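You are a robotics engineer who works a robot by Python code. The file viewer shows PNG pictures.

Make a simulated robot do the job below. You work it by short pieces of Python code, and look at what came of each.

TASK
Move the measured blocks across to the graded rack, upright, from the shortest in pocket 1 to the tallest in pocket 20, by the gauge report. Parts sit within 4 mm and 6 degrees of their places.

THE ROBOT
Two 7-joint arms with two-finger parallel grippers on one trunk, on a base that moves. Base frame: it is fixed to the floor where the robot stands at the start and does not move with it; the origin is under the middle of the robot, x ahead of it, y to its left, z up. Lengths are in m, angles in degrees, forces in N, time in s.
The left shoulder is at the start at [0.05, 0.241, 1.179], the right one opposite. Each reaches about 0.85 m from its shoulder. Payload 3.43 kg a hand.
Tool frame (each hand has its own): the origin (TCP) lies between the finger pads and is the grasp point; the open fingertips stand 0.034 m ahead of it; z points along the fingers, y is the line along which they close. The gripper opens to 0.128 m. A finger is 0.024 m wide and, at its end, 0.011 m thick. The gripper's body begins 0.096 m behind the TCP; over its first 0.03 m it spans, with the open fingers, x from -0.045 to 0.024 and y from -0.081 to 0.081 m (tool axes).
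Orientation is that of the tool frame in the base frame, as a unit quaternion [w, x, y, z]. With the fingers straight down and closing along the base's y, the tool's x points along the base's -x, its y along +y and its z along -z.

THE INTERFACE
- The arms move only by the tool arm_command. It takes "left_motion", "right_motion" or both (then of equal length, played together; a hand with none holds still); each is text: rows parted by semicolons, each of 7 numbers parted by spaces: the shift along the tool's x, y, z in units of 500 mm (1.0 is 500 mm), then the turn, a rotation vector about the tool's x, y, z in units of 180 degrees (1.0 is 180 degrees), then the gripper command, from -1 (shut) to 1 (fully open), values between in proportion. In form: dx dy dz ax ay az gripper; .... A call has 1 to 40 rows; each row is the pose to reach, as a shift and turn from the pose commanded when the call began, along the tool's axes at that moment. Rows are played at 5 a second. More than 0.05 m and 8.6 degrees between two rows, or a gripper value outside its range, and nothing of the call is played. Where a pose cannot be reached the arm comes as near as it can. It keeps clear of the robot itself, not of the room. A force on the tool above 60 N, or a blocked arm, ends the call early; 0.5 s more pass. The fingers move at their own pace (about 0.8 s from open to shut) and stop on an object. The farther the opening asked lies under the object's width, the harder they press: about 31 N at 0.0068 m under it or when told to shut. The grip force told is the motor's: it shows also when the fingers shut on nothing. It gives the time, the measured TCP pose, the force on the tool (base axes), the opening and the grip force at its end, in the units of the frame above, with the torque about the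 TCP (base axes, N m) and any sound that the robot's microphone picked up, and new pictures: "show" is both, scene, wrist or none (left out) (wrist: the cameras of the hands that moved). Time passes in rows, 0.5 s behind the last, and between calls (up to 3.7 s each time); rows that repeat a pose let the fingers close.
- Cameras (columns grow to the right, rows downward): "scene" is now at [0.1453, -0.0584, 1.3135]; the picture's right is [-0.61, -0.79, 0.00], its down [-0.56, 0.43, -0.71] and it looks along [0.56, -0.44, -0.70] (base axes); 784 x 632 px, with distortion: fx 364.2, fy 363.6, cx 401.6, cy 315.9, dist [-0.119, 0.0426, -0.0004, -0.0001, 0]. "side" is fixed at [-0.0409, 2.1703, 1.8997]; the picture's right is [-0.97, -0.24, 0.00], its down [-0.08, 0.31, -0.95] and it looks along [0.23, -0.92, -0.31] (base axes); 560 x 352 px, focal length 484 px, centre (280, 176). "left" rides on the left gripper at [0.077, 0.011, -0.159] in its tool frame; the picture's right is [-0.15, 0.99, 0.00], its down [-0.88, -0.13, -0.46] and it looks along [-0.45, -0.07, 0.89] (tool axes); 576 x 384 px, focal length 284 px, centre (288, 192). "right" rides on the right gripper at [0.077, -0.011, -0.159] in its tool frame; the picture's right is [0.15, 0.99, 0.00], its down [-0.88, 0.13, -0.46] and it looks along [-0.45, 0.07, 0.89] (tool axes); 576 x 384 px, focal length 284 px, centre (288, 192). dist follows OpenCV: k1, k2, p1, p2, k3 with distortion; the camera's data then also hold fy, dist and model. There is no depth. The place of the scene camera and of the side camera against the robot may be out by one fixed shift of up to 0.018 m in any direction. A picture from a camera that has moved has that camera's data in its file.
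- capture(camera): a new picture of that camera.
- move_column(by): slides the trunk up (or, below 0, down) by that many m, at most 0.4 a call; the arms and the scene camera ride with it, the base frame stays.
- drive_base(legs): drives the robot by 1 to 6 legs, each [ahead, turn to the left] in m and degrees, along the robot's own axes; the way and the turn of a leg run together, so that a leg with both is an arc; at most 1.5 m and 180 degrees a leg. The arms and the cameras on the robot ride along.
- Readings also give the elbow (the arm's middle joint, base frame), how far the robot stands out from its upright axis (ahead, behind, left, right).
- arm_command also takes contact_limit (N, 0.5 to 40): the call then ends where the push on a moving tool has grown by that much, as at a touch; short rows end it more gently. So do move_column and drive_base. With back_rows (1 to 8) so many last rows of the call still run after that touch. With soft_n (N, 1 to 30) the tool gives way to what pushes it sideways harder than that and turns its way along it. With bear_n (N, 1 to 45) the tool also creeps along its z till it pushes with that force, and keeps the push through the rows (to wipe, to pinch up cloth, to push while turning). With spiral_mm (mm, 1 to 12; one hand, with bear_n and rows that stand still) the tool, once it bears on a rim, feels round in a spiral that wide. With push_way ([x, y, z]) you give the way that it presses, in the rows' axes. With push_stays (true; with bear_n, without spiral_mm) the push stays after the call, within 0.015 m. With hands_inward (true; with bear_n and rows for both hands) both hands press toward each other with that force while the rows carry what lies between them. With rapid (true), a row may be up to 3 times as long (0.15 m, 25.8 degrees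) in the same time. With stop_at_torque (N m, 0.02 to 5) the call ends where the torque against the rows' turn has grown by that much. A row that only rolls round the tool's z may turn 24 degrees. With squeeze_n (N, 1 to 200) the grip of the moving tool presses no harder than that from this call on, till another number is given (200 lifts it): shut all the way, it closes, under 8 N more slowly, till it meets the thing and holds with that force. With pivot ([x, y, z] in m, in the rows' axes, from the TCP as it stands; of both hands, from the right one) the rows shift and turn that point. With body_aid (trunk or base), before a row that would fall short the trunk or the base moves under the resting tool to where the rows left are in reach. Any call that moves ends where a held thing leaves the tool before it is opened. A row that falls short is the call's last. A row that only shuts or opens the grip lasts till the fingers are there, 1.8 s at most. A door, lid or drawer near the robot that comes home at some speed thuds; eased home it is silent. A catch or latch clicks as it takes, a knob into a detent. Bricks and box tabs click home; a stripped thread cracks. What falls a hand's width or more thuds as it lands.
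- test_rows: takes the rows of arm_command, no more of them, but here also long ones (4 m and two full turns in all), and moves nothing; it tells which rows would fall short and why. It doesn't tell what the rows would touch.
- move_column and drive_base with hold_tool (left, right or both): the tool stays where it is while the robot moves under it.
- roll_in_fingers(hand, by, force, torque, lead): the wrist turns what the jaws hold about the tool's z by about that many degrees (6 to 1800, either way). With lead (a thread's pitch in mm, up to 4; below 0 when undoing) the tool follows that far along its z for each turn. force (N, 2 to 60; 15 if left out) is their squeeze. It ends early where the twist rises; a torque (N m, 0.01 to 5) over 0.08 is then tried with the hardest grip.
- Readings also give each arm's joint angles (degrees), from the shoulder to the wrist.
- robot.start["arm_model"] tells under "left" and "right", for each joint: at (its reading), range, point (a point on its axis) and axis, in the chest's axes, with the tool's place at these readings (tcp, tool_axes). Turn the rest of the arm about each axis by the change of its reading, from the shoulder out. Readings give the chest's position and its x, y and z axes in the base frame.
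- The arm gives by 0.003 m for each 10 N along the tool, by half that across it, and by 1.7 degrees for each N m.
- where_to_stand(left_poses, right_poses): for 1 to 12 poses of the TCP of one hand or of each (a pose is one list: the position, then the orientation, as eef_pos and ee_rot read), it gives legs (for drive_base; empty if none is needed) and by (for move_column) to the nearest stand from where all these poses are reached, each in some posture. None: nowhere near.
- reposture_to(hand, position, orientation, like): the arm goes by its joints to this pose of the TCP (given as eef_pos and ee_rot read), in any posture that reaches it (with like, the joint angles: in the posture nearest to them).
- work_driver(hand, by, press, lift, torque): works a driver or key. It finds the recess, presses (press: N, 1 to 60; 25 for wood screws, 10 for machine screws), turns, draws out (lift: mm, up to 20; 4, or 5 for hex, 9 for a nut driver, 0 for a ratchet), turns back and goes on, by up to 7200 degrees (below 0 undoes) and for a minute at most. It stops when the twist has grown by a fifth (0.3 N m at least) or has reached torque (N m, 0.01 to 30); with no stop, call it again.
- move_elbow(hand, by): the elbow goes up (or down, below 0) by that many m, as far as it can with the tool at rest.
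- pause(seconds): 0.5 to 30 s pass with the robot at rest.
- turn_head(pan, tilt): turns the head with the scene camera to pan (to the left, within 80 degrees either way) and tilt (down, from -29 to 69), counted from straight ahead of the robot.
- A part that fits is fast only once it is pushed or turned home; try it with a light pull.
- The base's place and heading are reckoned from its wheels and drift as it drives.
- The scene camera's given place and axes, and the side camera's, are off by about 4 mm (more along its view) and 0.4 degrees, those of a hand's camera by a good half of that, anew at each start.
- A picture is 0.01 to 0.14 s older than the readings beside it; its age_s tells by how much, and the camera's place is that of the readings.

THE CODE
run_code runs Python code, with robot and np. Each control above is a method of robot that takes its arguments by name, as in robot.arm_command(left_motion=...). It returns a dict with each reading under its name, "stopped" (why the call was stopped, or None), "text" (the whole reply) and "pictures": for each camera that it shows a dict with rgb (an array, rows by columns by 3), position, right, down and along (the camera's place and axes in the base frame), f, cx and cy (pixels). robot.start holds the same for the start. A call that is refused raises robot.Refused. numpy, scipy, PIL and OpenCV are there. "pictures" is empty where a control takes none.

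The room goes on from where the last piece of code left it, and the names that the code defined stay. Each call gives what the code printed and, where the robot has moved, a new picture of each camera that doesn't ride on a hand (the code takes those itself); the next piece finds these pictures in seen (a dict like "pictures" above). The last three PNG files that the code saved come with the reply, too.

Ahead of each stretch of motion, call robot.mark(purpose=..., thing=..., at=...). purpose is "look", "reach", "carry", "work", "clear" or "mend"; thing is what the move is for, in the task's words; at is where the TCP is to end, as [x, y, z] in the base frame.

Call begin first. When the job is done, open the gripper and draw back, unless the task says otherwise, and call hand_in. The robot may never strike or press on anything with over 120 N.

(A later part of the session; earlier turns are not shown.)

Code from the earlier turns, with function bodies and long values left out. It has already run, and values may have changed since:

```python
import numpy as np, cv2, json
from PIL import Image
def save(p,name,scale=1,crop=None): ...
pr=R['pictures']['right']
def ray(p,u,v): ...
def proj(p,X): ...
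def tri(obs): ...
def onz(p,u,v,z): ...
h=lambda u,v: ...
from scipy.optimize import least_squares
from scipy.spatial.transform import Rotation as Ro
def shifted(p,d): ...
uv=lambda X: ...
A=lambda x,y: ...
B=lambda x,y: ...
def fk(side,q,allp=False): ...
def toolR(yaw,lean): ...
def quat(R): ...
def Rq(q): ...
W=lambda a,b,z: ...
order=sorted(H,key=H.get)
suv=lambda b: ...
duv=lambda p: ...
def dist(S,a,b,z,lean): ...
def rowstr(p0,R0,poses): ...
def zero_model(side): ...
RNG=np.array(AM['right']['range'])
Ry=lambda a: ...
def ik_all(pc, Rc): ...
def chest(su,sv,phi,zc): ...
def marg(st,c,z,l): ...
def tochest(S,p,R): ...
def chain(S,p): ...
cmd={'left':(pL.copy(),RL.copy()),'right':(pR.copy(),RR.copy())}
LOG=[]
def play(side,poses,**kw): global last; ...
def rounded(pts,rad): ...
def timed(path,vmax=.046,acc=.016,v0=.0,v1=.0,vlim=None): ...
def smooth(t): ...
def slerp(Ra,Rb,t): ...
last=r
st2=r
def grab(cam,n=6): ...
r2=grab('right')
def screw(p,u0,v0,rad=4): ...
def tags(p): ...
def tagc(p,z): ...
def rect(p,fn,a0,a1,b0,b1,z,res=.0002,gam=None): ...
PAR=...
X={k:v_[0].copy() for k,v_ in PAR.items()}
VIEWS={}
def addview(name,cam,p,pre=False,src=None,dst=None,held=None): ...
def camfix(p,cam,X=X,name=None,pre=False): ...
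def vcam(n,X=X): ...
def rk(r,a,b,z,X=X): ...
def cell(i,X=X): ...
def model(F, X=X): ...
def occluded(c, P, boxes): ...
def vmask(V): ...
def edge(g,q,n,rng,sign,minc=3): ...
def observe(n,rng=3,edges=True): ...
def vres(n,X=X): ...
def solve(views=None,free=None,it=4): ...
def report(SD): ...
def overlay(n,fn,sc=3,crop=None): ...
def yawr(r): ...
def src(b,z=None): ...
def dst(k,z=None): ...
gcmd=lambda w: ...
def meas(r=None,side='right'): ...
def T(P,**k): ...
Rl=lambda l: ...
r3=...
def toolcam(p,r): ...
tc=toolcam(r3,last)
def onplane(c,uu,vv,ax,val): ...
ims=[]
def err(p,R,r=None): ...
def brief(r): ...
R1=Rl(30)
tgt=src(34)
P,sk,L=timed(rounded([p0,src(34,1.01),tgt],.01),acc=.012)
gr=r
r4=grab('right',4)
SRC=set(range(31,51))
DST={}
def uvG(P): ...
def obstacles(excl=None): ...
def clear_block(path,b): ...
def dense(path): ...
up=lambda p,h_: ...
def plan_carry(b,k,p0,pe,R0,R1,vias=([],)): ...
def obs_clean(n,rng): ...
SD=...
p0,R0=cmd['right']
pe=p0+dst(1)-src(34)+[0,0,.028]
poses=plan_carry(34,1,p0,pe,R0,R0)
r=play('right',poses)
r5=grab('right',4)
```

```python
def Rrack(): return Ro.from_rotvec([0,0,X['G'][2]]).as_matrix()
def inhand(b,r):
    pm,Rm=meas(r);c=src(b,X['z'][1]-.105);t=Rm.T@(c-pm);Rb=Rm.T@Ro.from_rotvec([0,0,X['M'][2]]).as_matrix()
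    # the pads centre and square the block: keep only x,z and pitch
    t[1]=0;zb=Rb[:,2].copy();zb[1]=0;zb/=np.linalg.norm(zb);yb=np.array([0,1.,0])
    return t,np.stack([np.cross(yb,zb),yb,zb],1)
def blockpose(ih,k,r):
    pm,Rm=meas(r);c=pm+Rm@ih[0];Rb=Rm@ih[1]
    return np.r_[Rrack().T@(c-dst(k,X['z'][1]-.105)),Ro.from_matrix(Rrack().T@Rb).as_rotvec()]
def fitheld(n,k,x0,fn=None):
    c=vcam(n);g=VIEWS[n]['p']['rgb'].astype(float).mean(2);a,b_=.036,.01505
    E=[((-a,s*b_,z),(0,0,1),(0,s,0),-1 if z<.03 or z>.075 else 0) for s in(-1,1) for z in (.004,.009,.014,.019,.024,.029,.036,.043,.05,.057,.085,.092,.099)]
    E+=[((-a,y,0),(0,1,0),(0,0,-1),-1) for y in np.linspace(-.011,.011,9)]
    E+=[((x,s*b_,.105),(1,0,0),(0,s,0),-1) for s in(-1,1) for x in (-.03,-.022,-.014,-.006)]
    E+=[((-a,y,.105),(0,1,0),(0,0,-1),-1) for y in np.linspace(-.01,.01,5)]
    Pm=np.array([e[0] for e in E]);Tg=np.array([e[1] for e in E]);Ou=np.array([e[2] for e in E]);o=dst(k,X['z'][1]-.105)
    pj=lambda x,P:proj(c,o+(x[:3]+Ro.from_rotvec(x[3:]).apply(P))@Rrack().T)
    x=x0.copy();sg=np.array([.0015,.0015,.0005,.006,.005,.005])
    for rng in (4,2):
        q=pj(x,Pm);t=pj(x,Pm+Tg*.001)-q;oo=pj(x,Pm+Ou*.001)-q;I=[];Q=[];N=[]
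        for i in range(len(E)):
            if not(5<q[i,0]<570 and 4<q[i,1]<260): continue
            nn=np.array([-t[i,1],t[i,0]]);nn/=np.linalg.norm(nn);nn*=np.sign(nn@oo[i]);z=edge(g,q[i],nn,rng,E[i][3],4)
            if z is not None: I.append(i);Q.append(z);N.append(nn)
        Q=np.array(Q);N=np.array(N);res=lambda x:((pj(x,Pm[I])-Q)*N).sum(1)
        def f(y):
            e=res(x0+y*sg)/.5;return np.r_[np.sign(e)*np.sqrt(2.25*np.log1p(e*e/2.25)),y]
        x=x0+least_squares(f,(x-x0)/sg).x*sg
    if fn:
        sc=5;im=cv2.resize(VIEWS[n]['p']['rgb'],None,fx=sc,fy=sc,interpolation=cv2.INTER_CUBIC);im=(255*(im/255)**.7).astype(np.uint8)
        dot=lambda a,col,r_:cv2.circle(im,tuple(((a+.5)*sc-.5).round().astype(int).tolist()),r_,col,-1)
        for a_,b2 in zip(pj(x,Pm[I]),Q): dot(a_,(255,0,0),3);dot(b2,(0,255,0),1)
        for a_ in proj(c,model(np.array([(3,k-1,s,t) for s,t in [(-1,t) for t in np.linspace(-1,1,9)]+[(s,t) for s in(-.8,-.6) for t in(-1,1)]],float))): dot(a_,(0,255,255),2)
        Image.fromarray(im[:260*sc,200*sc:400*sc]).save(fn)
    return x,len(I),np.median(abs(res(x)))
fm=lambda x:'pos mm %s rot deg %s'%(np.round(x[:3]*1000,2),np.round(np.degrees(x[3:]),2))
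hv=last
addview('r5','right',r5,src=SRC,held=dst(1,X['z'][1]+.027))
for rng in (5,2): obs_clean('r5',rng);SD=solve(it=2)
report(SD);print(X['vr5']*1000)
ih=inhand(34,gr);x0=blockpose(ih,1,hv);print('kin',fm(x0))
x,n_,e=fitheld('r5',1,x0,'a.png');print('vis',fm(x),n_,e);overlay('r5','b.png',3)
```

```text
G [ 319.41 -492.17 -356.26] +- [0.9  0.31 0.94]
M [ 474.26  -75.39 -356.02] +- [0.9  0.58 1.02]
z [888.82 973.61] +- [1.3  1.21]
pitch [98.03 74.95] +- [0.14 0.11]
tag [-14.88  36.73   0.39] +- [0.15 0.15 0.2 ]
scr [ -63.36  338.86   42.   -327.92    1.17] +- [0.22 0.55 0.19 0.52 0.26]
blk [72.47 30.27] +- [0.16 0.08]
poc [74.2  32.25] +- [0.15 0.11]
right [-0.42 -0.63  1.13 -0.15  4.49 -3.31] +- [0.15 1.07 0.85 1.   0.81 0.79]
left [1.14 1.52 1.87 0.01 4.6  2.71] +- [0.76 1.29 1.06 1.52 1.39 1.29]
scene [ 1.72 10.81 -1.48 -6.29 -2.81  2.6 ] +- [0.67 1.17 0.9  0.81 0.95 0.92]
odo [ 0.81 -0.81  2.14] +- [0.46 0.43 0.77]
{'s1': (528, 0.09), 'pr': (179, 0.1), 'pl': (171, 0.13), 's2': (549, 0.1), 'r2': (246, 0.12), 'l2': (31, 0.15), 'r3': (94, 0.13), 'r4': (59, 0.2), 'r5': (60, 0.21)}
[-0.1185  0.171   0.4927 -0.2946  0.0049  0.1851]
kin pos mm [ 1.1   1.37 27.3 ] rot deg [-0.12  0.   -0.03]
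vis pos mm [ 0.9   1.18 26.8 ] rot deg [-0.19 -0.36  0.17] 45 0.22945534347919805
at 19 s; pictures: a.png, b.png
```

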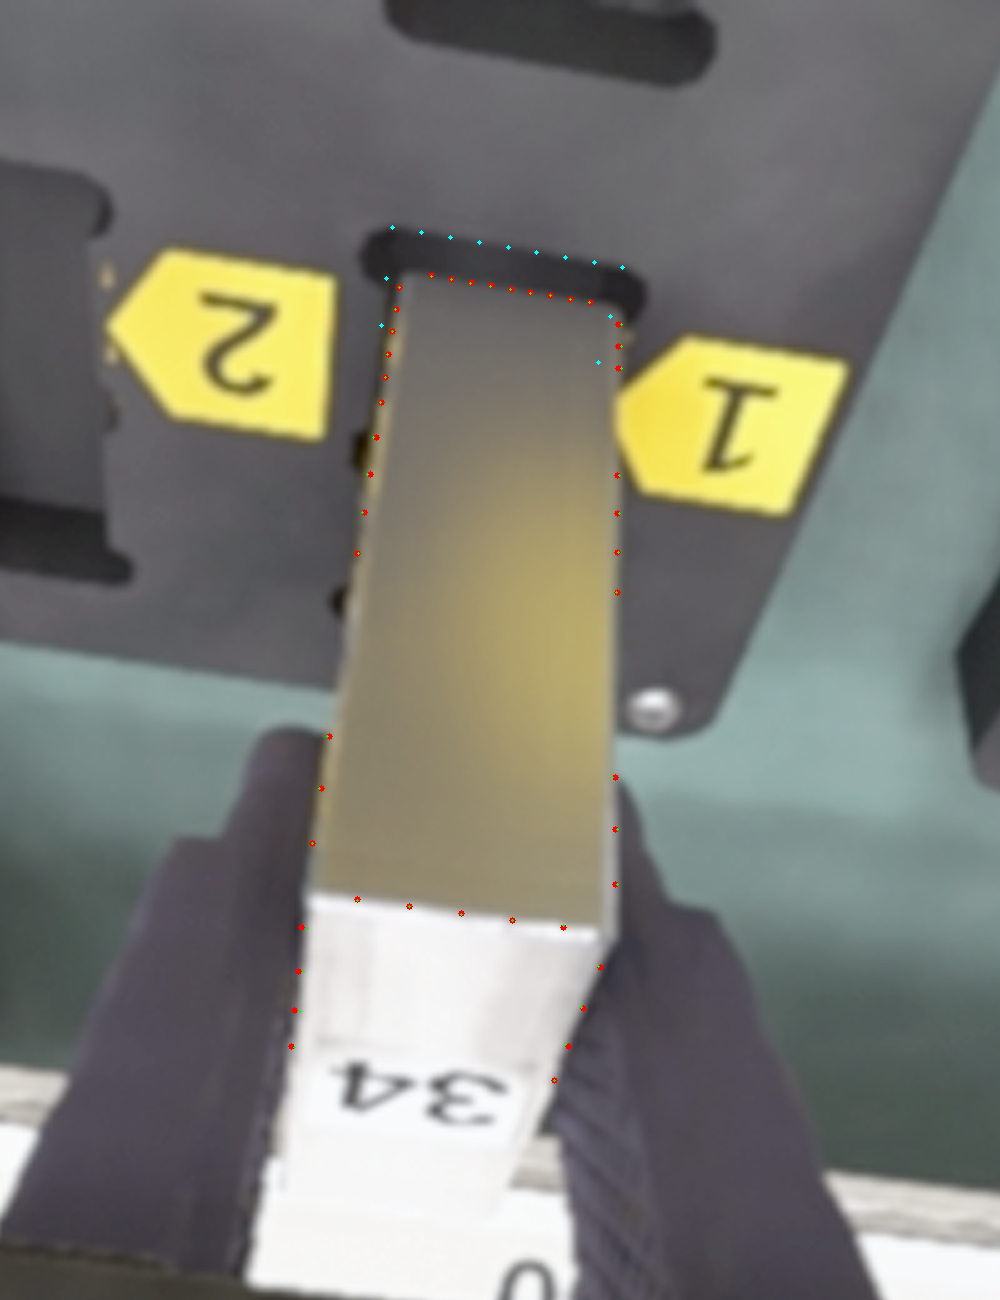

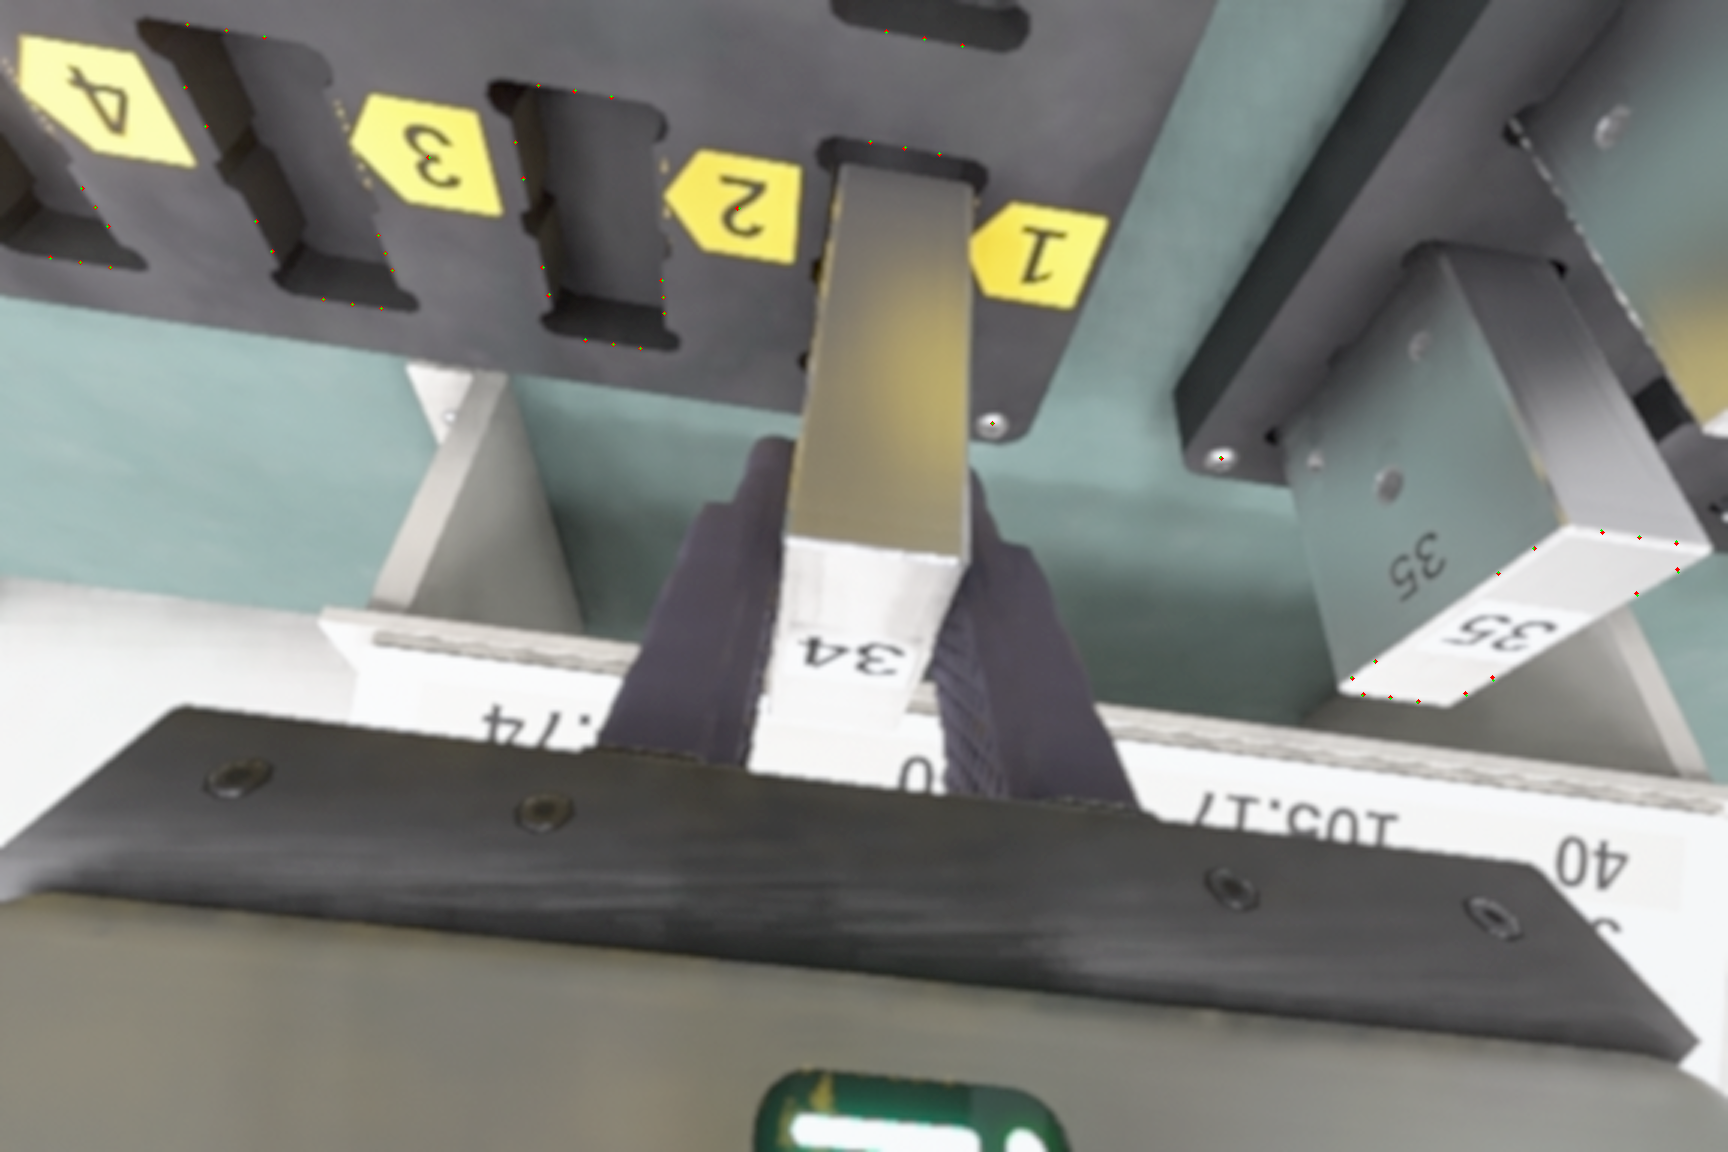

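```python
def insert(b,k,x,extra=.0015):
    p0,R0=cmd['right'];pm,Rm=meas();Rr=Rrack()
    foot=dst(k,X['z'][1]-.105)+Rr@x[:3]
    dR=Ro.from_rotvec(-Rr@x[3:]).as_matrix()
    d=-Rr@[x[0],x[1],0]+(dR-np.eye(3))@(pm-foot)
    tot=x[2]+extra;zs=[.002,.005,.009,.014,.019]+list(np.linspace(.019,tot,4)[1:] if tot>.0275 else np.linspace(.019,tot,3)[1:])
    poses=[(p0+d-[0,0,z],dR@R0,-1) for z in zs]
    robot.mark(purpose='carry',thing=f'block {b} into pocket {k}',at=dst(k).tolist())
    return play('right',poses,contact_limit=12)
xx=(x+x0)/2;xx[3:]=x0[3:]
r=insert(34,1,xx);print(r['text']);print(fm(blockpose(ih,1,r)))
r6=grab('right',2);save(r6,'r.png',2)
```

```text
t: 20.9
left_eef_pos: [0.426, 0.2796, 1.0975]
left_ee_rot: [0.173, 0.03, 0.984, -0.007]
left_contact_force: [-0.4, -0.7, -0.2]
left_torque: [0.0, 0.03, -0.04]
left_gripper_width: 0.128
left_finger_force: 0.1
left_joint angles: [116.6, 93.1, -83.3, 131.2, -81.3, 100.1, -140.8]
left_elbow: [0.1501, 0.4703, 1.1824]
right_eef_pos: [0.5925, -0.5946, 0.9526]
right_ee_rot: [0.255, 0.171, 0.95, -0.047]
right_contact_force: [1.0, 0.2, -6.2]
right_torque: [-0.01, 0.02, -0.02]
right_gripper_width: 0.03
right_finger_force: 30.8
right_joint angles: [44.9, 63.2, -33.2, 92.4, 54.8, -79.7, 33.0]
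right_elbow: [0.1915, -0.6015, 1.0892]
right joints allow a turn about the tool's z of: [230.0, -210.0]
trunk travel left (down, up): [-0.351, 0.05]
robot x, y, heading: [0.0578, -0.0795, -3.7]
stands out: [0.598, 0.28, 0.614, 0.58]
chest position: [0.0611, -0.0793, 1.1806]
chest axes: [[0.9978, -0.0666, -0.0005], [0.0666, 0.9978, 0.0005], [0.0005, -0.0005, 1.0]]
head pan, tilt: [-37.8, 44.6]
pos mm [-0.49 -0.93 -0.3 ] rot deg [-0.12  0.   -0.03]
at 21 s; pictures: scene, side, r.png
```

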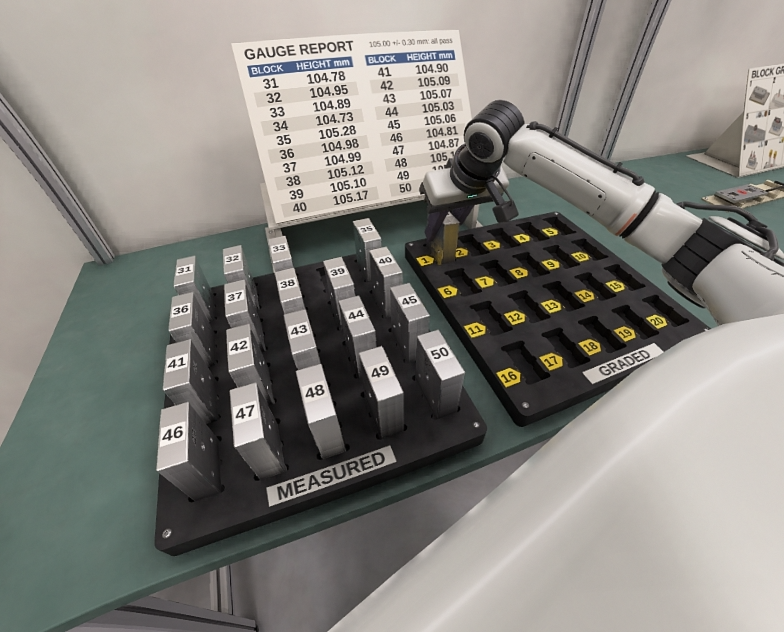

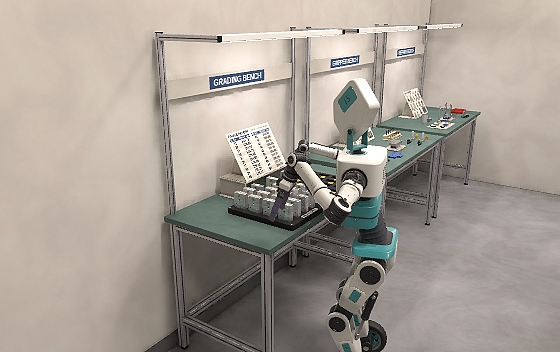

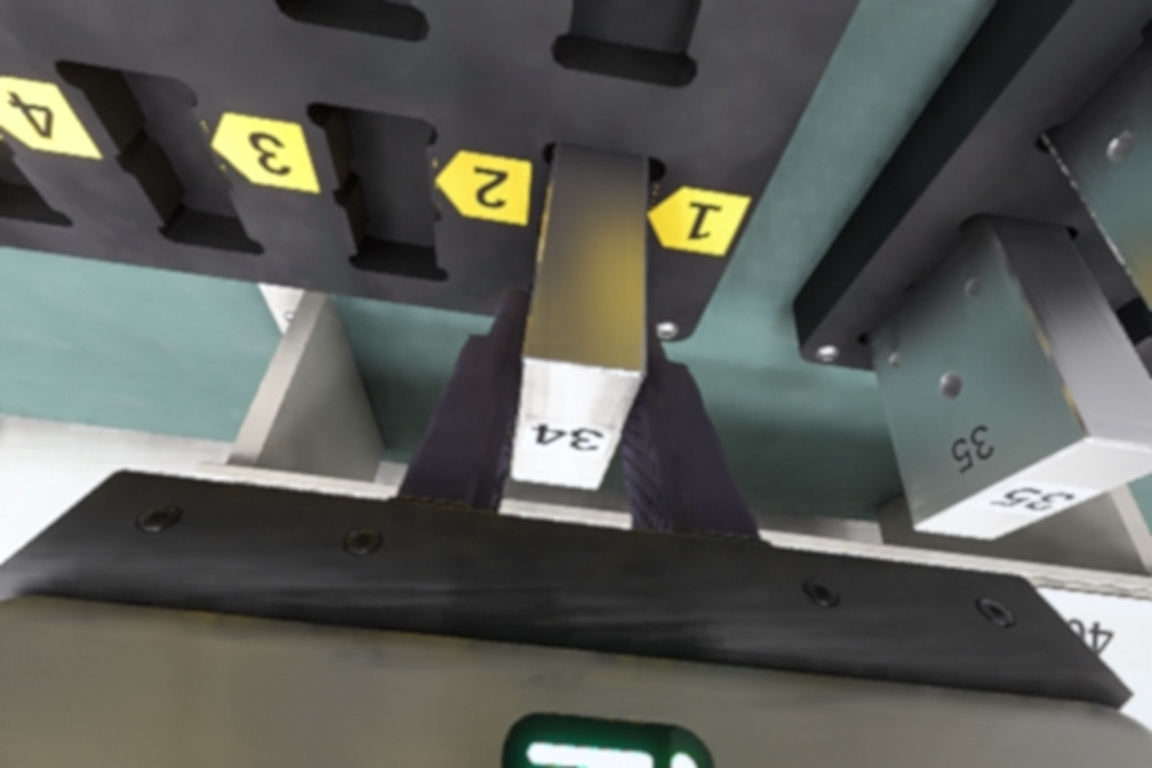

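```python
def camR(p):
    Rc=np.array([p['right'],p['down'],p['along']]).T;U_,_,Vt=np.linalg.svd(Rc);return U_@Vt
now=robot.capture(camera='right');print(now['text'],now['taken']);pn=now['pictures']['right']
for n,p,rr in [('pr',pr,robot.start),('r2',r2,st2),('r3',r3,LOG[1]),('r4',r4,gr),('r5',r5,hv),('r6',r6,last),('now',pn,last)]:
    pm,Rm=meas(rr);print(n,(Rm.T@(p['position']-pm)*1000).round(2),np.degrees(Ro.from_matrix(Rm.T@camR(p)).as_rotvec()).round(2),p['position'])
for rr in LOG: print(rr['t'],rr['chest position'],rr['chest axes'][0],rr['chest axes'][1],rr['left_eef_pos'])
```

```text
taken 
pr [  77.7   -10.14 -160.66] [-22.23 -19.23  80.  ] [ 0.1855 -0.4015  1.2942]
r2 [  75.96  -10.64 -158.4 ] [-22.36 -19.31  79.9 ] [ 0.2204 -0.4932  1.2933]
r3 [  78.4   -11.06 -159.07] [-22.39 -19.33  79.95] [ 0.5305 -0.3471  1.1303]
r4 [  75.85  -11.52 -158.75] [-22.44 -19.33  79.9 ] [ 0.5301 -0.3469  1.0523]
r5 [  77.59  -10.53 -160.11] [-22.27 -19.24  79.9 ] [ 0.4531 -0.5512  1.0799]
r6 [  76.85  -11.33 -158.87] [-22.36 -19.28  79.93] [ 0.4517 -0.554   1.0516]
now [  76.85  -11.33 -158.87] [-22.36 -19.28  79.93] [ 0.4517 -0.554   1.0516]
3.1 [0.0004, -0.0001, 1.1783] [1.0, 0.0, 0.0] [0.0, 1.0, 0.0] [0.341, 0.3816, 1.0987]
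12.8 [0.0615, -0.0782, 1.1784] [0.9978, -0.0665, 0.0001] [0.0665, 0.9978, 0.0001] [0.4256, 0.2799, 1.0976]
14.9 [0.0615, -0.0781, 1.178] [0.9978, -0.0665, 0.0] [0.0665, 0.9978, 0.0] [0.4256, 0.28, 1.0975]
18.9 [0.0611, -0.0792, 1.1806] [0.9978, -0.0665, -0.0005] [0.0665, 0.9978, 0.0005] [0.426, 0.2796, 1.0975]
20.9 [0.0611, -0.0793, 1.1806] [0.9978, -0.0666, -0.0005] [0.0666, 0.9978, 0.0005] [0.426, 0.2796, 1.0975]
at 21 s; pictures: none, as the robot has not moved
```

```python
addview('r6','right',r6,src=SRC,held=dst(1,X['z'][1]))
for n in VIEWS: PAR['v'+n][1][:]=np.r_[[.001]*3,[.001]*3]
for rng in (5,2): obs_clean('r6',rng);SD=solve(it=2)
for n in ('r3','r4','r5'): obs_clean(n,2)
SD=solve(it=2);report(SD)
for n,rr in [('r2',st2),('r3',LOG[1]),('r4',gr),('r5',hv),('r6',last)]:
    c=vcam(n);pm,Rm=meas(rr);print(n,'view corr',(X['v'+n]*1000).round(2),'sd',(np.array(SD['v'+n])*1000).round(2),'cam in eef',(Rm.T@(c['position']-pm)*1000).round(2),'uvz',(uvG(c['position'])*1000).round(2))
x6,n_,e=fitheld('r6',1,blockpose(ih,1,last),'a.png');print(fm(x6),n_,e)
x5,n_,e=fitheld('r5',1,blockpose(ih,1,hv));print(fm(x5),n_,e)
```

```text
G [ 319.35 -492.2  -356.54] +- [1.37 0.56 1.48]
M [ 474.45  -75.28 -356.64] +- [1.38 0.96 1.51]
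z [889.22 974.02] +- [1.81 1.69]
pitch [98.03 74.99] +- [0.22 0.17]
tag [-14.93  36.83   0.43] +- [0.15 0.15 0.19]
scr [ -63.35  339.     41.88 -328.22    1.08] +- [0.24 0.8  0.19 0.77 0.24]
blk [72.5  30.32] +- [0.2  0.09]
poc [74.27 32.27] +- [0.19 0.12]
right [-0.42  0.09  0.63  0.82  4.32 -3.3 ] +- [0.15 1.48 1.34 1.05 1.11 1.1 ]
left [ 1.3   1.78  1.22 -0.1   4.78  2.87] +- [1.35 1.69 1.5  1.62 1.53 1.67]
scene [ 1.62 10.41 -1.92 -6.37 -2.73  2.54] +- [1.22 1.69 1.55 0.92 1.27 1.29]
odo [ 0.88 -0.66  1.54] +- [0.94 0.91 0.94]
{'s1': (528, 0.09), 'pr': (179, 0.11), 'pl': (171, 0.14), 's2': (549, 0.11), 'r2': (246, 0.12), 'l2': (31, 0.14), 'r3': (94, 0.12), 'r4': (60, 0.18), 'r5': (60, 0.21), 'r6': (60, 0.18)}
r2 view corr [ 0.82 -0.16 -0.55  0.39 -0.37 -0.02] sd [0.64 0.68 0.66 0.85 0.71 0.66] cam in eef [  76.05  -10.24 -158.29] uvz [[ -92.57  -35.13 1293.19]]
r3 view corr [-0.25 -0.06 -0.04 -0.52  0.06 -0.97] sd [0.53 0.5  0.5  0.89 0.8  0.68] cam in eef [  78.02  -11.67 -158.56] uvz [[ 147.82  209.06 1130.05]]
r4 view corr [-0.18 -0.73 -0.19  0.29  0.42  1.01] sd [0.53 0.49 0.53 0.85 0.81 0.68] cam in eef [  76.13  -12.17 -158.07] uvz [[ 146.88  209.08 1051.57]]
r5 view corr [-0.36  0.01  0.99  0.06 -0.03  0.38] sd [0.56 0.5  0.51 0.92 0.89 0.69] cam in eef [  76.66  -11.17 -158.72] uvz [[ 147.43   -9.26 1079.16]]
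r6 view corr [-0.03  0.66 -0.92  0.08  0.07 -0.37] sd [0.55 0.51 0.51 0.94 0.87 0.69] cam in eef [  76.26  -11.7  -159.47] uvz [[ 145.8   -12.09 1052.42]]
pos mm [-0.85 -1.73 -0.69] rot deg [-0.28  0.22  0.18] 31 0.3158733856881998
pos mm [ 1.08  1.09 26.57] rot deg [-0.2  -0.25  0.19] 45 0.23970790073474119
at 21 s; pictures: a.png
```

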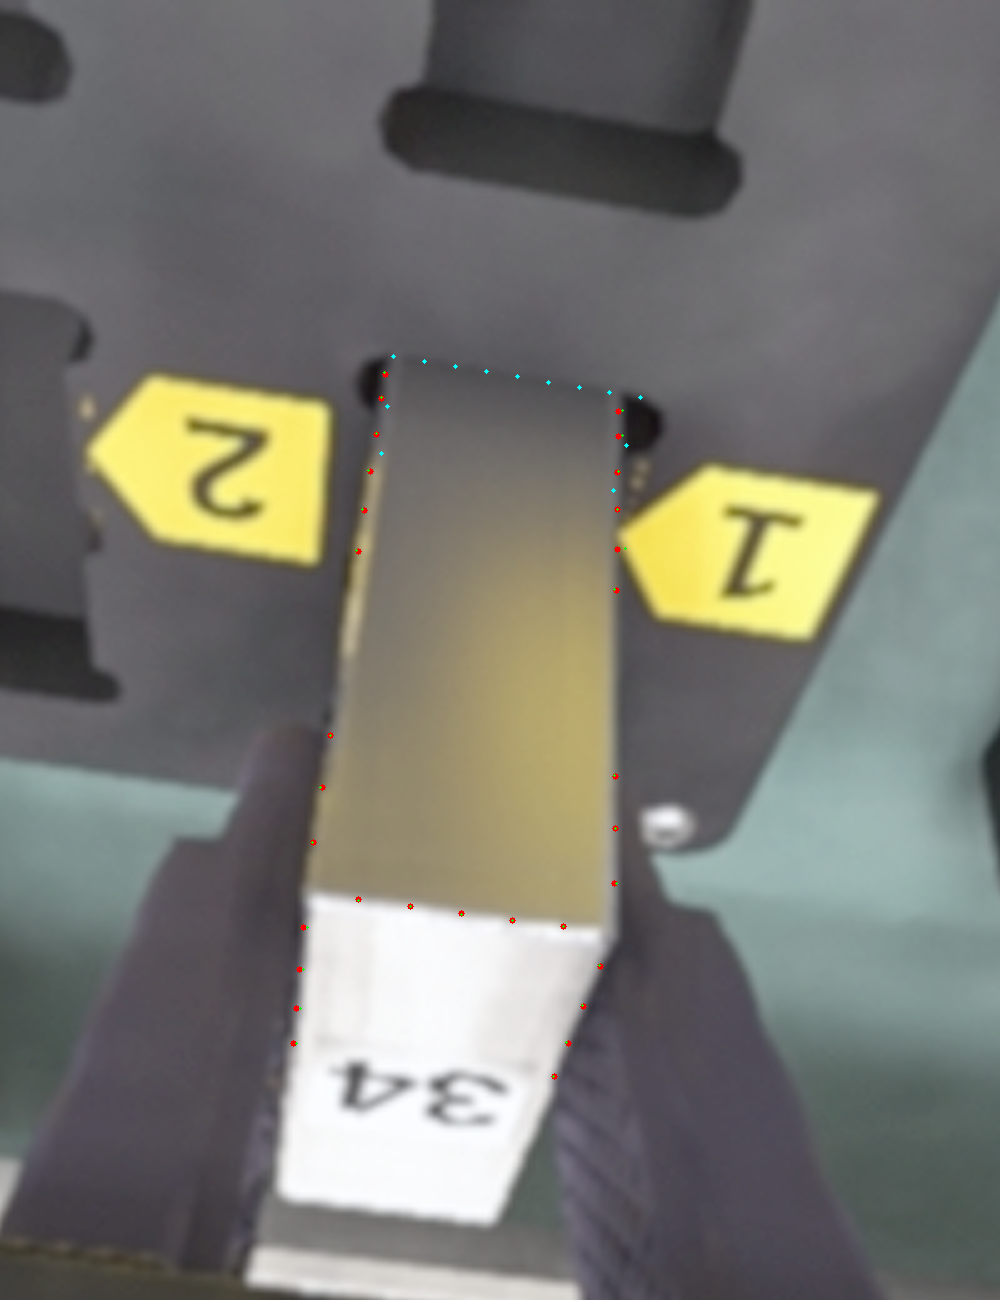

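```python
OPEN=gcmd(.054)
def release(b,k):
    p0,R0=cmd['right'];pe=up(p0,.072)
    P,sk,L=timed(np.array([p0,pe]),acc=.016)
    poses=[(p0,R0,OPEN)]+[(p,R0,OPEN) for p in P]
    robot.mark(purpose='clear',thing=f'block {b} in pocket {k}',at=pe.tolist())
    r=play('right',poses);DST[k]=b;return r
r=release(34,1);print(brief(r))
r7=grab('right',2);save(r7,'r.png',2)
Sx=(np.array(r['chest position']),Ro.from_rotvec([0,0,-.0666]).as_matrix())
def margp(P,l):
    cc,Rb=Sx;rr=ik_all(Rb.T@(P-cc),Rb.T@Rl(l))
    if rr is None: return -99
    Q,E=rr;m=np.minimum(Q-RNG[:,0],RNG[:,1]-Q);m[:,3]=np.minimum(Q[:,3]-22,144-Q[:,3]);m[:,1]=np.minimum(m[:,1],88-Q[:,1]);return m.min(1).max()
for k,b in enumerate(order,1):
    print(k,b,[int(min(margp(P,l) for P in (src(b),up(src(b),.13),dst(k),up(dst(k),.07 if k<16 else .13)))) for l in range(0,45,5)])
```

```text
t 23.6 stopped None F [-0.2, 0.2, 0.1] T [0.01, -0.02, 0.01] w 0.0538 f 0.1 elbow [0.2138, -0.5971, 1.1048] q [54.8, 61.8, -31.5, 91.0, 57.0, -90.3, 29.9]
1 34 [10, 23, 29, 28, 25, 24, 25, 26, 29]
2 50 [10, 6, 2, -1, -5, -8, -11, -14, -99]
3 31 [-99, -99, -99, -99, -99, 5, 18, 23, 26]
4 46 [-99, -99, -8, 13, 22, 23, 22, 20, 18]
5 47 [-99, -99, -99, -99, -99, 4, 17, 19, 18]
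6 33 [-99, 7, 17, 14, 15, 15, 18, 20, 20]
7 41 [16, 13, 11, 12, 14, 16, 18, 22, 25]
8 32 [-99, -99, -99, 11, 14, 17, 19, 24, 27]
9 36 [-1, 10, 10, 12, 14, 17, 20, 23, 28]
10 37 [0, 15, 12, 13, 14, 16, 20, 22, 26]
11 44 [7, 7, 8, 8, 11, 11, 7, 4, 1]
12 49 [3, 6, 7, 4, 1, -1, -3, -6, -7]
13 45 [3, 7, 10, 13, 14, 10, 6, 3, 0]
14 43 [4, 7, 10, 13, 17, 19, 21, 19, 16]
15 42 [6, 6, 10, 14, 17, 19, 21, 25, 29]
16 39 [-2, 0, 3, 0, -4, -7, -10, -13, -15]
17 38 [-6, -2, 0, 2, 3, 0, -1, -3, -5]
18 48 [-6, -5, 0, 1, 4, 7, 7, 5, 4]
19 40 [-6, -4, -1, 0, 4, 6, 9, 14, 16]
20 35 [-5, -4, -2, 2, 4, 6, 10, 12, 16]
at 24 s; pictures: scene, side, r.png
```

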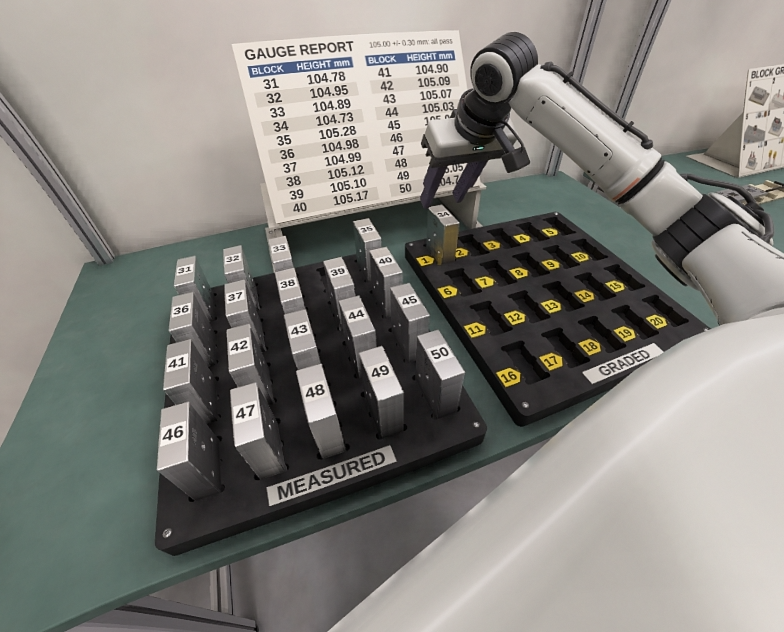

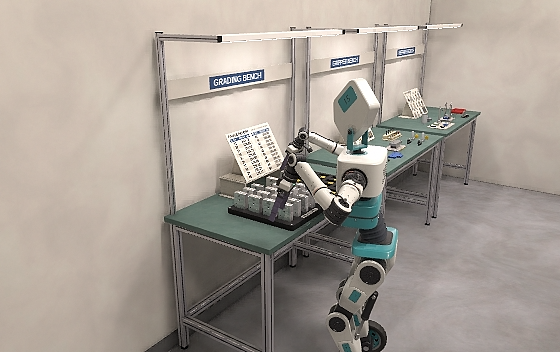

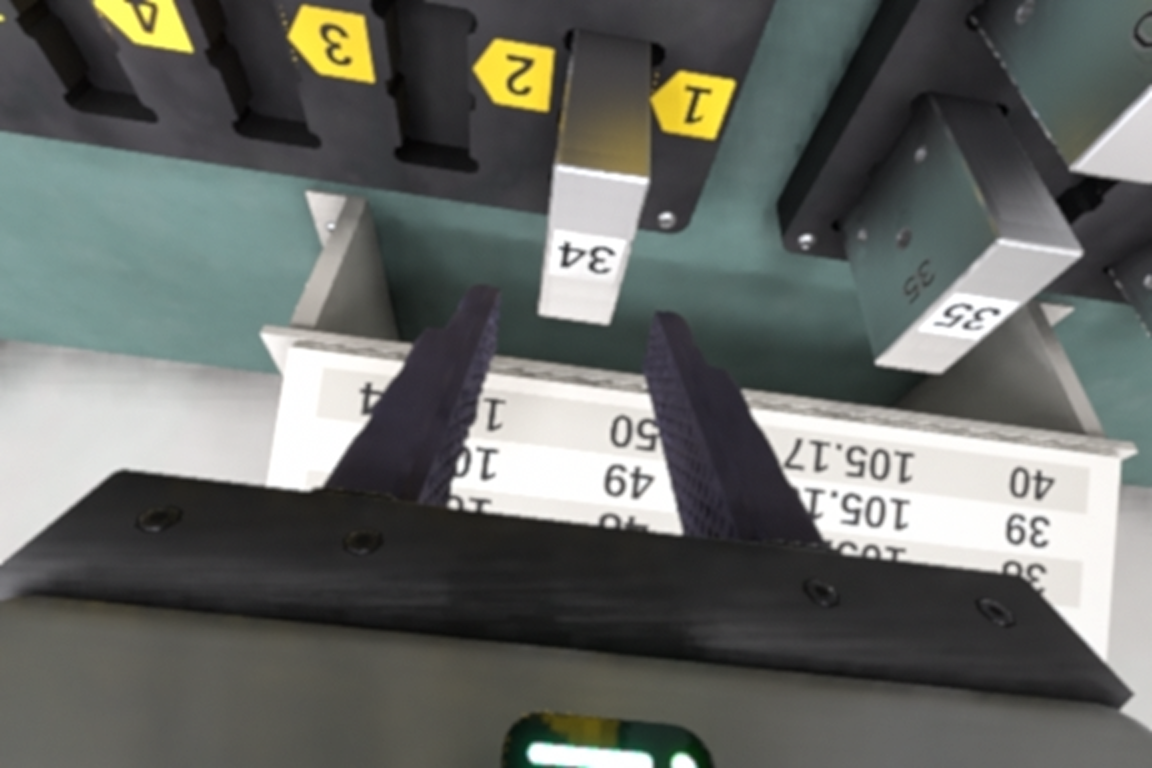

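```python
Rct=Ro.from_rotvec(np.radians([-22.34,-19.29,79.93])).as_matrix();tct=np.array([.0770,-.0109,-.1592])
def toolpose(n):
    p=VIEWS[n]['p'];Rc=camR(p);d=X['v'+n];pos=p['position']+Rc@d[:3];Rc=Rc@Ro.from_rotvec(d[3:]).as_matrix();Rt=Rc@Rct.T
    return pos-Rt@tct,Rt
STOPS=[]
def look(name,held=None,skip=None,n=2,full=False):
    p=grab('right',n);addview(name,'right',p,src=set(SRC),dst=set(DST),held=held);PAR['v'+name][1][:]=np.r_[[.0008]*3,[.001]*3]
    if skip: VIEWS[name]['skipM']=skip
    for rng in (5,2):
        obs_clean(name,rng)
        if VIEWS[name]['obs'] is not None: solve([name],['v'+name],it=3)
    if full: solve(it=1)
    pt,Rt=toolpose(name);pc,Rc=cmd['right'];Rr=Rrack();pm,Rm=meas()
    e=np.r_[Rr.T@(pt-pc),Rr.T@Ro.from_matrix(Rt@Rc.T).as_rotvec()];STOPS.append((name,pc.copy(),Rc.copy(),e))
    o=VIEWS[name]['obs'];print(name,'true-cmd',fm(e),'| read-cmd',(Rr.T@(pm-pc)*1000).round(1),'| nobs',0 if o is None else len(o[0]),'' if o is None else round(float(np.median(abs(vres(name)/o[3]))),2))
    return e
def plan_reach(b,R1,tgt,vias=([],),tail=[]):
    p0,R0=cmd['right'];a=np.array([*tgt[:2],1.05]);t=''
    for via in vias:
        vv=[np.array([*q[:2],1.05]) for q in via];d=(vv+[a])[0]-p0;d[2]=0;d/=np.linalg.norm(d)
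        path=rounded([p0,np.array([*(p0+.03*d)[:2],1.05]),*vv,a,tgt],[.04]+[.1]*len(vv)+[.035])
        P,sk,L=timed(path,acc=.014,vmax=.044,vlim=lambda p:.024 if np.linalg.norm((p-tgt)[:2])<.012 else .044)
        poses=[(p,slerp(R0,R1,smooth(s/(L-.09))),OPEN) for p,s in zip(P,sk)]+[(tgt,R1,-1)]*2
        t=T(poses+tail)
        if 'every' in t: return poses
    print('NO PATH',t);return None
e=look('r7',full=True)
def shiftcmd(e):
    pc,Rc=cmd['right'];Rr=Rrack();cmd['right']=(pc+Rr@e[:3],Ro.from_rotvec(Rr@e[3:]).as_matrix()@Rc)
for n in ('r4','r5','r6'):
    pt,Rt=toolpose(n);print(n,np.degrees(Rrack().T@Ro.from_matrix(Rt@R1.T).as_rotvec()).round(2))
for l in (5,7):
    R=Rl(l);tl=[(up(src(50),.07),R,-1),(up(dst(11),.07),R,-1),(up(dst(2),.06),R,-1),(dst(2),R,-1),(up(dst(2),.072),R,0),(src(31,1.05),Rl(35),0),(src(31),Rl(35),0)]
    poses=plan_reach(50,R,src(50),tail=tl);print(l,poses and len(poses))
```

```text
r7 true-cmd pos mm [-0.88 -0.64  0.36] rot deg [-0.05  0.16 -0.19] | read-cmd [-2.  -2.   0.3] | nobs 52 0.1
r4 [-0.04 -0.14 -0.11]
r5 [-0.15  0.01 -0.13]
r6 [-0.12 -0.07 -0.11]
5 16
7 16
at 24 s; pictures: scene, side
```

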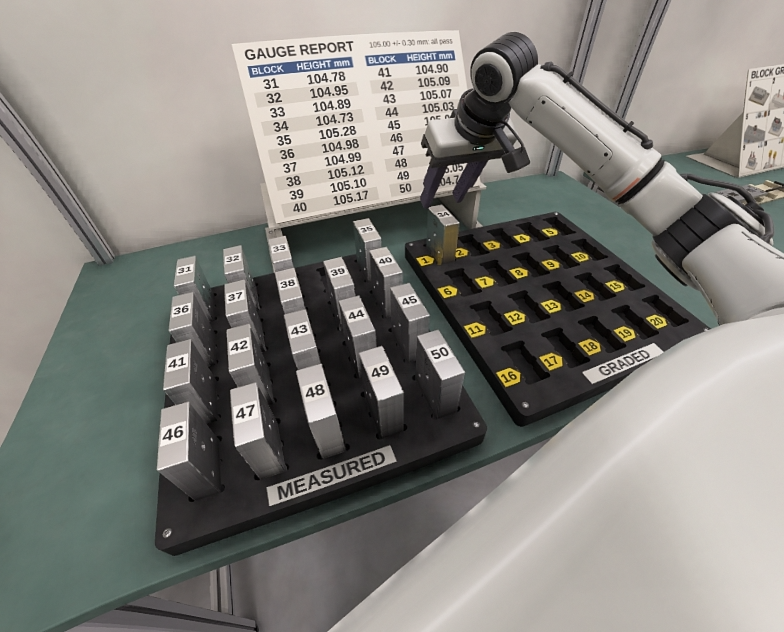

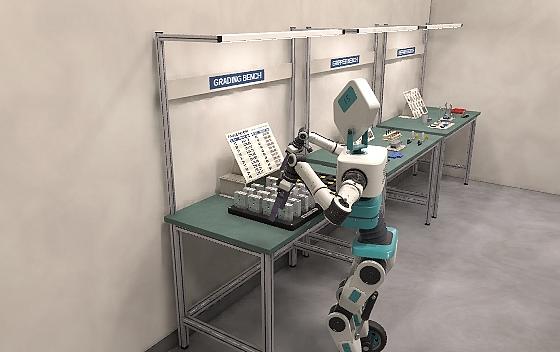

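```python
shiftcmd(np.r_[-.0013,-.0002,-.0002,np.radians([-.1,0,-.14])])
def pick(b,l,vias=([],),tail=[],off=(0,0,0)):
    global gr,ih,Rg
    Rg=Rl(l);tgt=src(b)+Rrack()@np.array(off);poses=plan_reach(b,Rg,tgt,vias,tail)
    robot.mark(purpose='reach',thing=f'block {b}',at=tgt.tolist())
    gr=play('right',poses);print(brief(gr));SRC.discard(b)
    e=look(f'g{b}',held=src(b,X['z'][1]),skip=b)
    pt,Rt=toolpose(f'g{b}');ih=inhand2(b,pt,Rt)
    return gr['stopped'] is None and abs(gr['right_gripper_width']-.03)<.002
def inhand2(b,pm,Rm):
    c=src(b,X['z'][1]-.105);t=Rm.T@(c-pm);Rb=Rm.T@Ro.from_rotvec([0,0,X['M'][2]]).as_matrix()
    t[1]=0;zb=Rb[:,2].copy();zb[1]=0;zb/=np.linalg.norm(zb);yb=np.array([0,1.,0])
    return t,np.stack([np.cross(yb,zb),yb,zb],1)
def blockpose2(k,pm,Rm):
    return np.r_[Rrack().T@(pm+Rm@ih[0]-dst(k,X['z'][1]-.105)),Ro.from_matrix(Rrack().T@Rm@ih[1]).as_rotvec()]
print(pick(50,6));save(VIEWS['g50']['p'],'r.png',2)
```

```text
t 27.7 stopped None F [1.1, 0.5, 0.8] T [-0.02, 0.03, 0.02] w 0.0300 f 31.1 elbow [0.2082, -0.6115, 1.1482] q [74.2, 67.7, -69.9, 138.2, 84.0, -97.6, 85.4]
g50 true-cmd pos mm [ 0.69  0.2  -0.39] rot deg [-0.01  0.01 -0.09] | read-cmd [ 0.4 -0.4  0.8] | nobs 65 0.15
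True
at 28 s; pictures: scene, side, r.png
```

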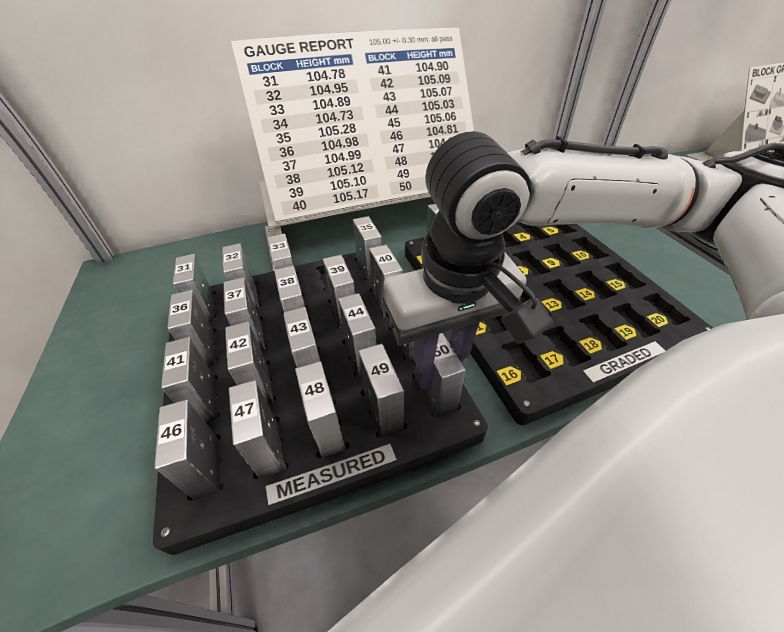

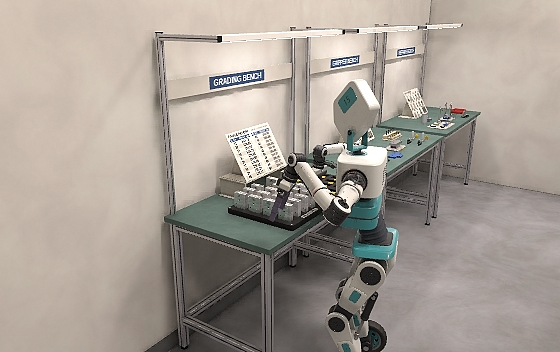

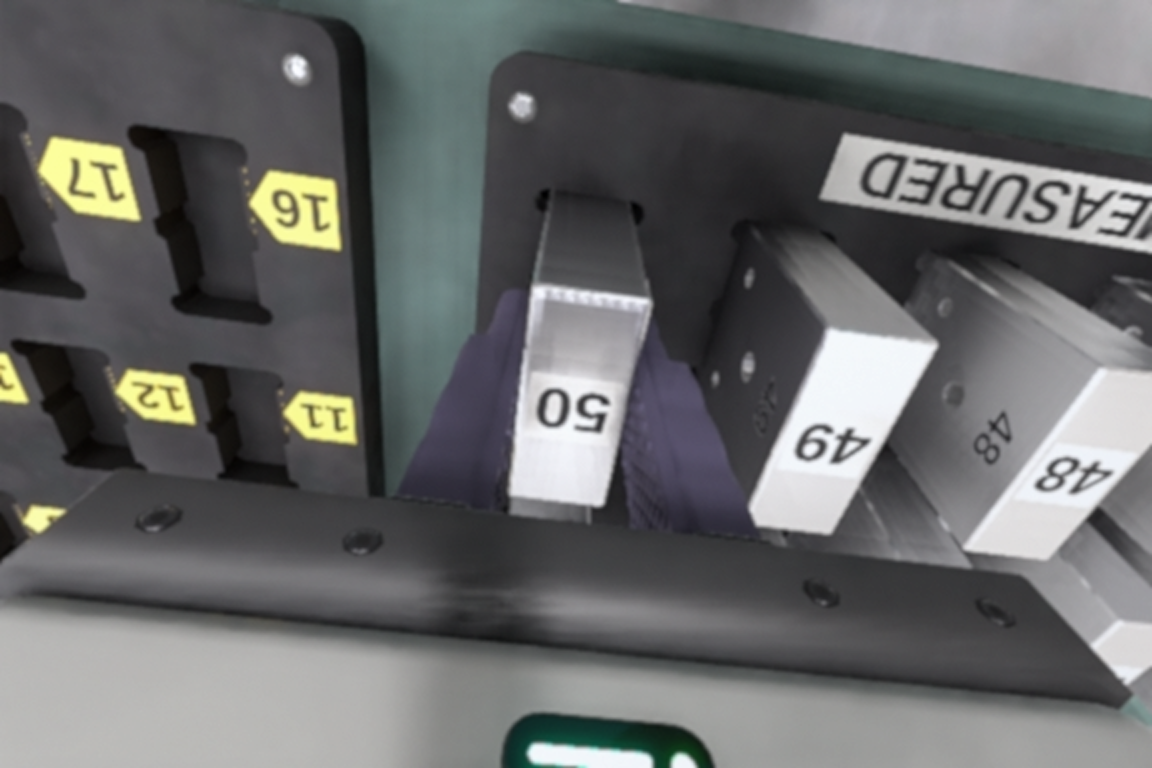

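```python
def carry(b,k,vias=([],),hov=.028):
    p0,R0=cmd['right'];x=blockpose2(k,p0,R0);pe=p0-Rrack()@x[:3]+[0,0,hov]
    poses=plan_carry(b,k,p0,pe,R0,R0,vias)
    robot.mark(purpose='carry',thing=f'block {b} to pocket {k}',at=dst(k).tolist())
    r=play('right',poses);print(brief(r));return r
def measure(name,k,fn='a.png'):
    look(name,held=dst(k,X['z'][1]+.027));x0=blockpose2(k,*toolpose(name));x,n_,e=fitheld(name,k,x0,fn)
    print('  kin',fm(x0));print('  vis',fm(x),n_,round(e,2));print('  cmd',fm(blockpose2(k,*cmd['right'])));return x0,x
solve(it=1)
r=carry(50,2,vias=([(dst(17)*.6+dst(11)*.4)[:2]],[dst(17)[:2]]))
x0,x=measure('h50',2)
last=robot.pause(seconds=1.0);print(brief(last))
x0,x=measure('h50b',2)
```

```text
carry h 0.065 0.07 rows 18
t 31.9 stopped None F [0.3, -0.6, -6.4] T [-0.01, -0.01, -0.01] w 0.0300 f 30.4 elbow [0.2613, -0.5851, 1.16] q [81.6, 57.2, -64.8, 52.7, 74.2, -95.6, 9.6]
h50 true-cmd pos mm [ 0.62 -1.87 -0.18] rot deg [ 0.11  0.11 -0.15] | read-cmd [ 0.1 -1.2 -0.3] | nobs 79 0.13
  kin pos mm [ 0.46 -1.7  27.82] rot deg [ 0.11  0.1  -0.12]
  vis pos mm [ 0.47 -2.45 27.66] rot deg [0.02 0.15 0.02] 47 0.13
  cmd pos mm [ 0.  0. 28.] rot deg [ 0.   -0.01  0.04]
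t 32.9 stopped None F [0.0, -0.9, -6.1] T [0.0, 0.0, 0.01] w 0.0300 f 31.1 elbow [0.2601, -0.5825, 1.1612] q [81.5, 57.3, -64.8, 53.0, 74.3, -95.6, 9.8]
h50b true-cmd pos mm [ 0.19 -1.84 -0.76] rot deg [ 0.12  0.11 -0.14] | read-cmd [-0.3 -1.2 -0.8] | nobs 78 0.15
  kin pos mm [ 0.02 -1.66 27.24] rot deg [ 0.12  0.1  -0.11]
  vis pos mm [ 0.01 -2.37 27.15] rot deg [0.04 0.15 0.06] 46 0.16
  cmd pos mm [ 0.  0. 28.] rot deg [ 0.   -0.01  0.04]
at 33 s; pictures: scene, side, a.png
```

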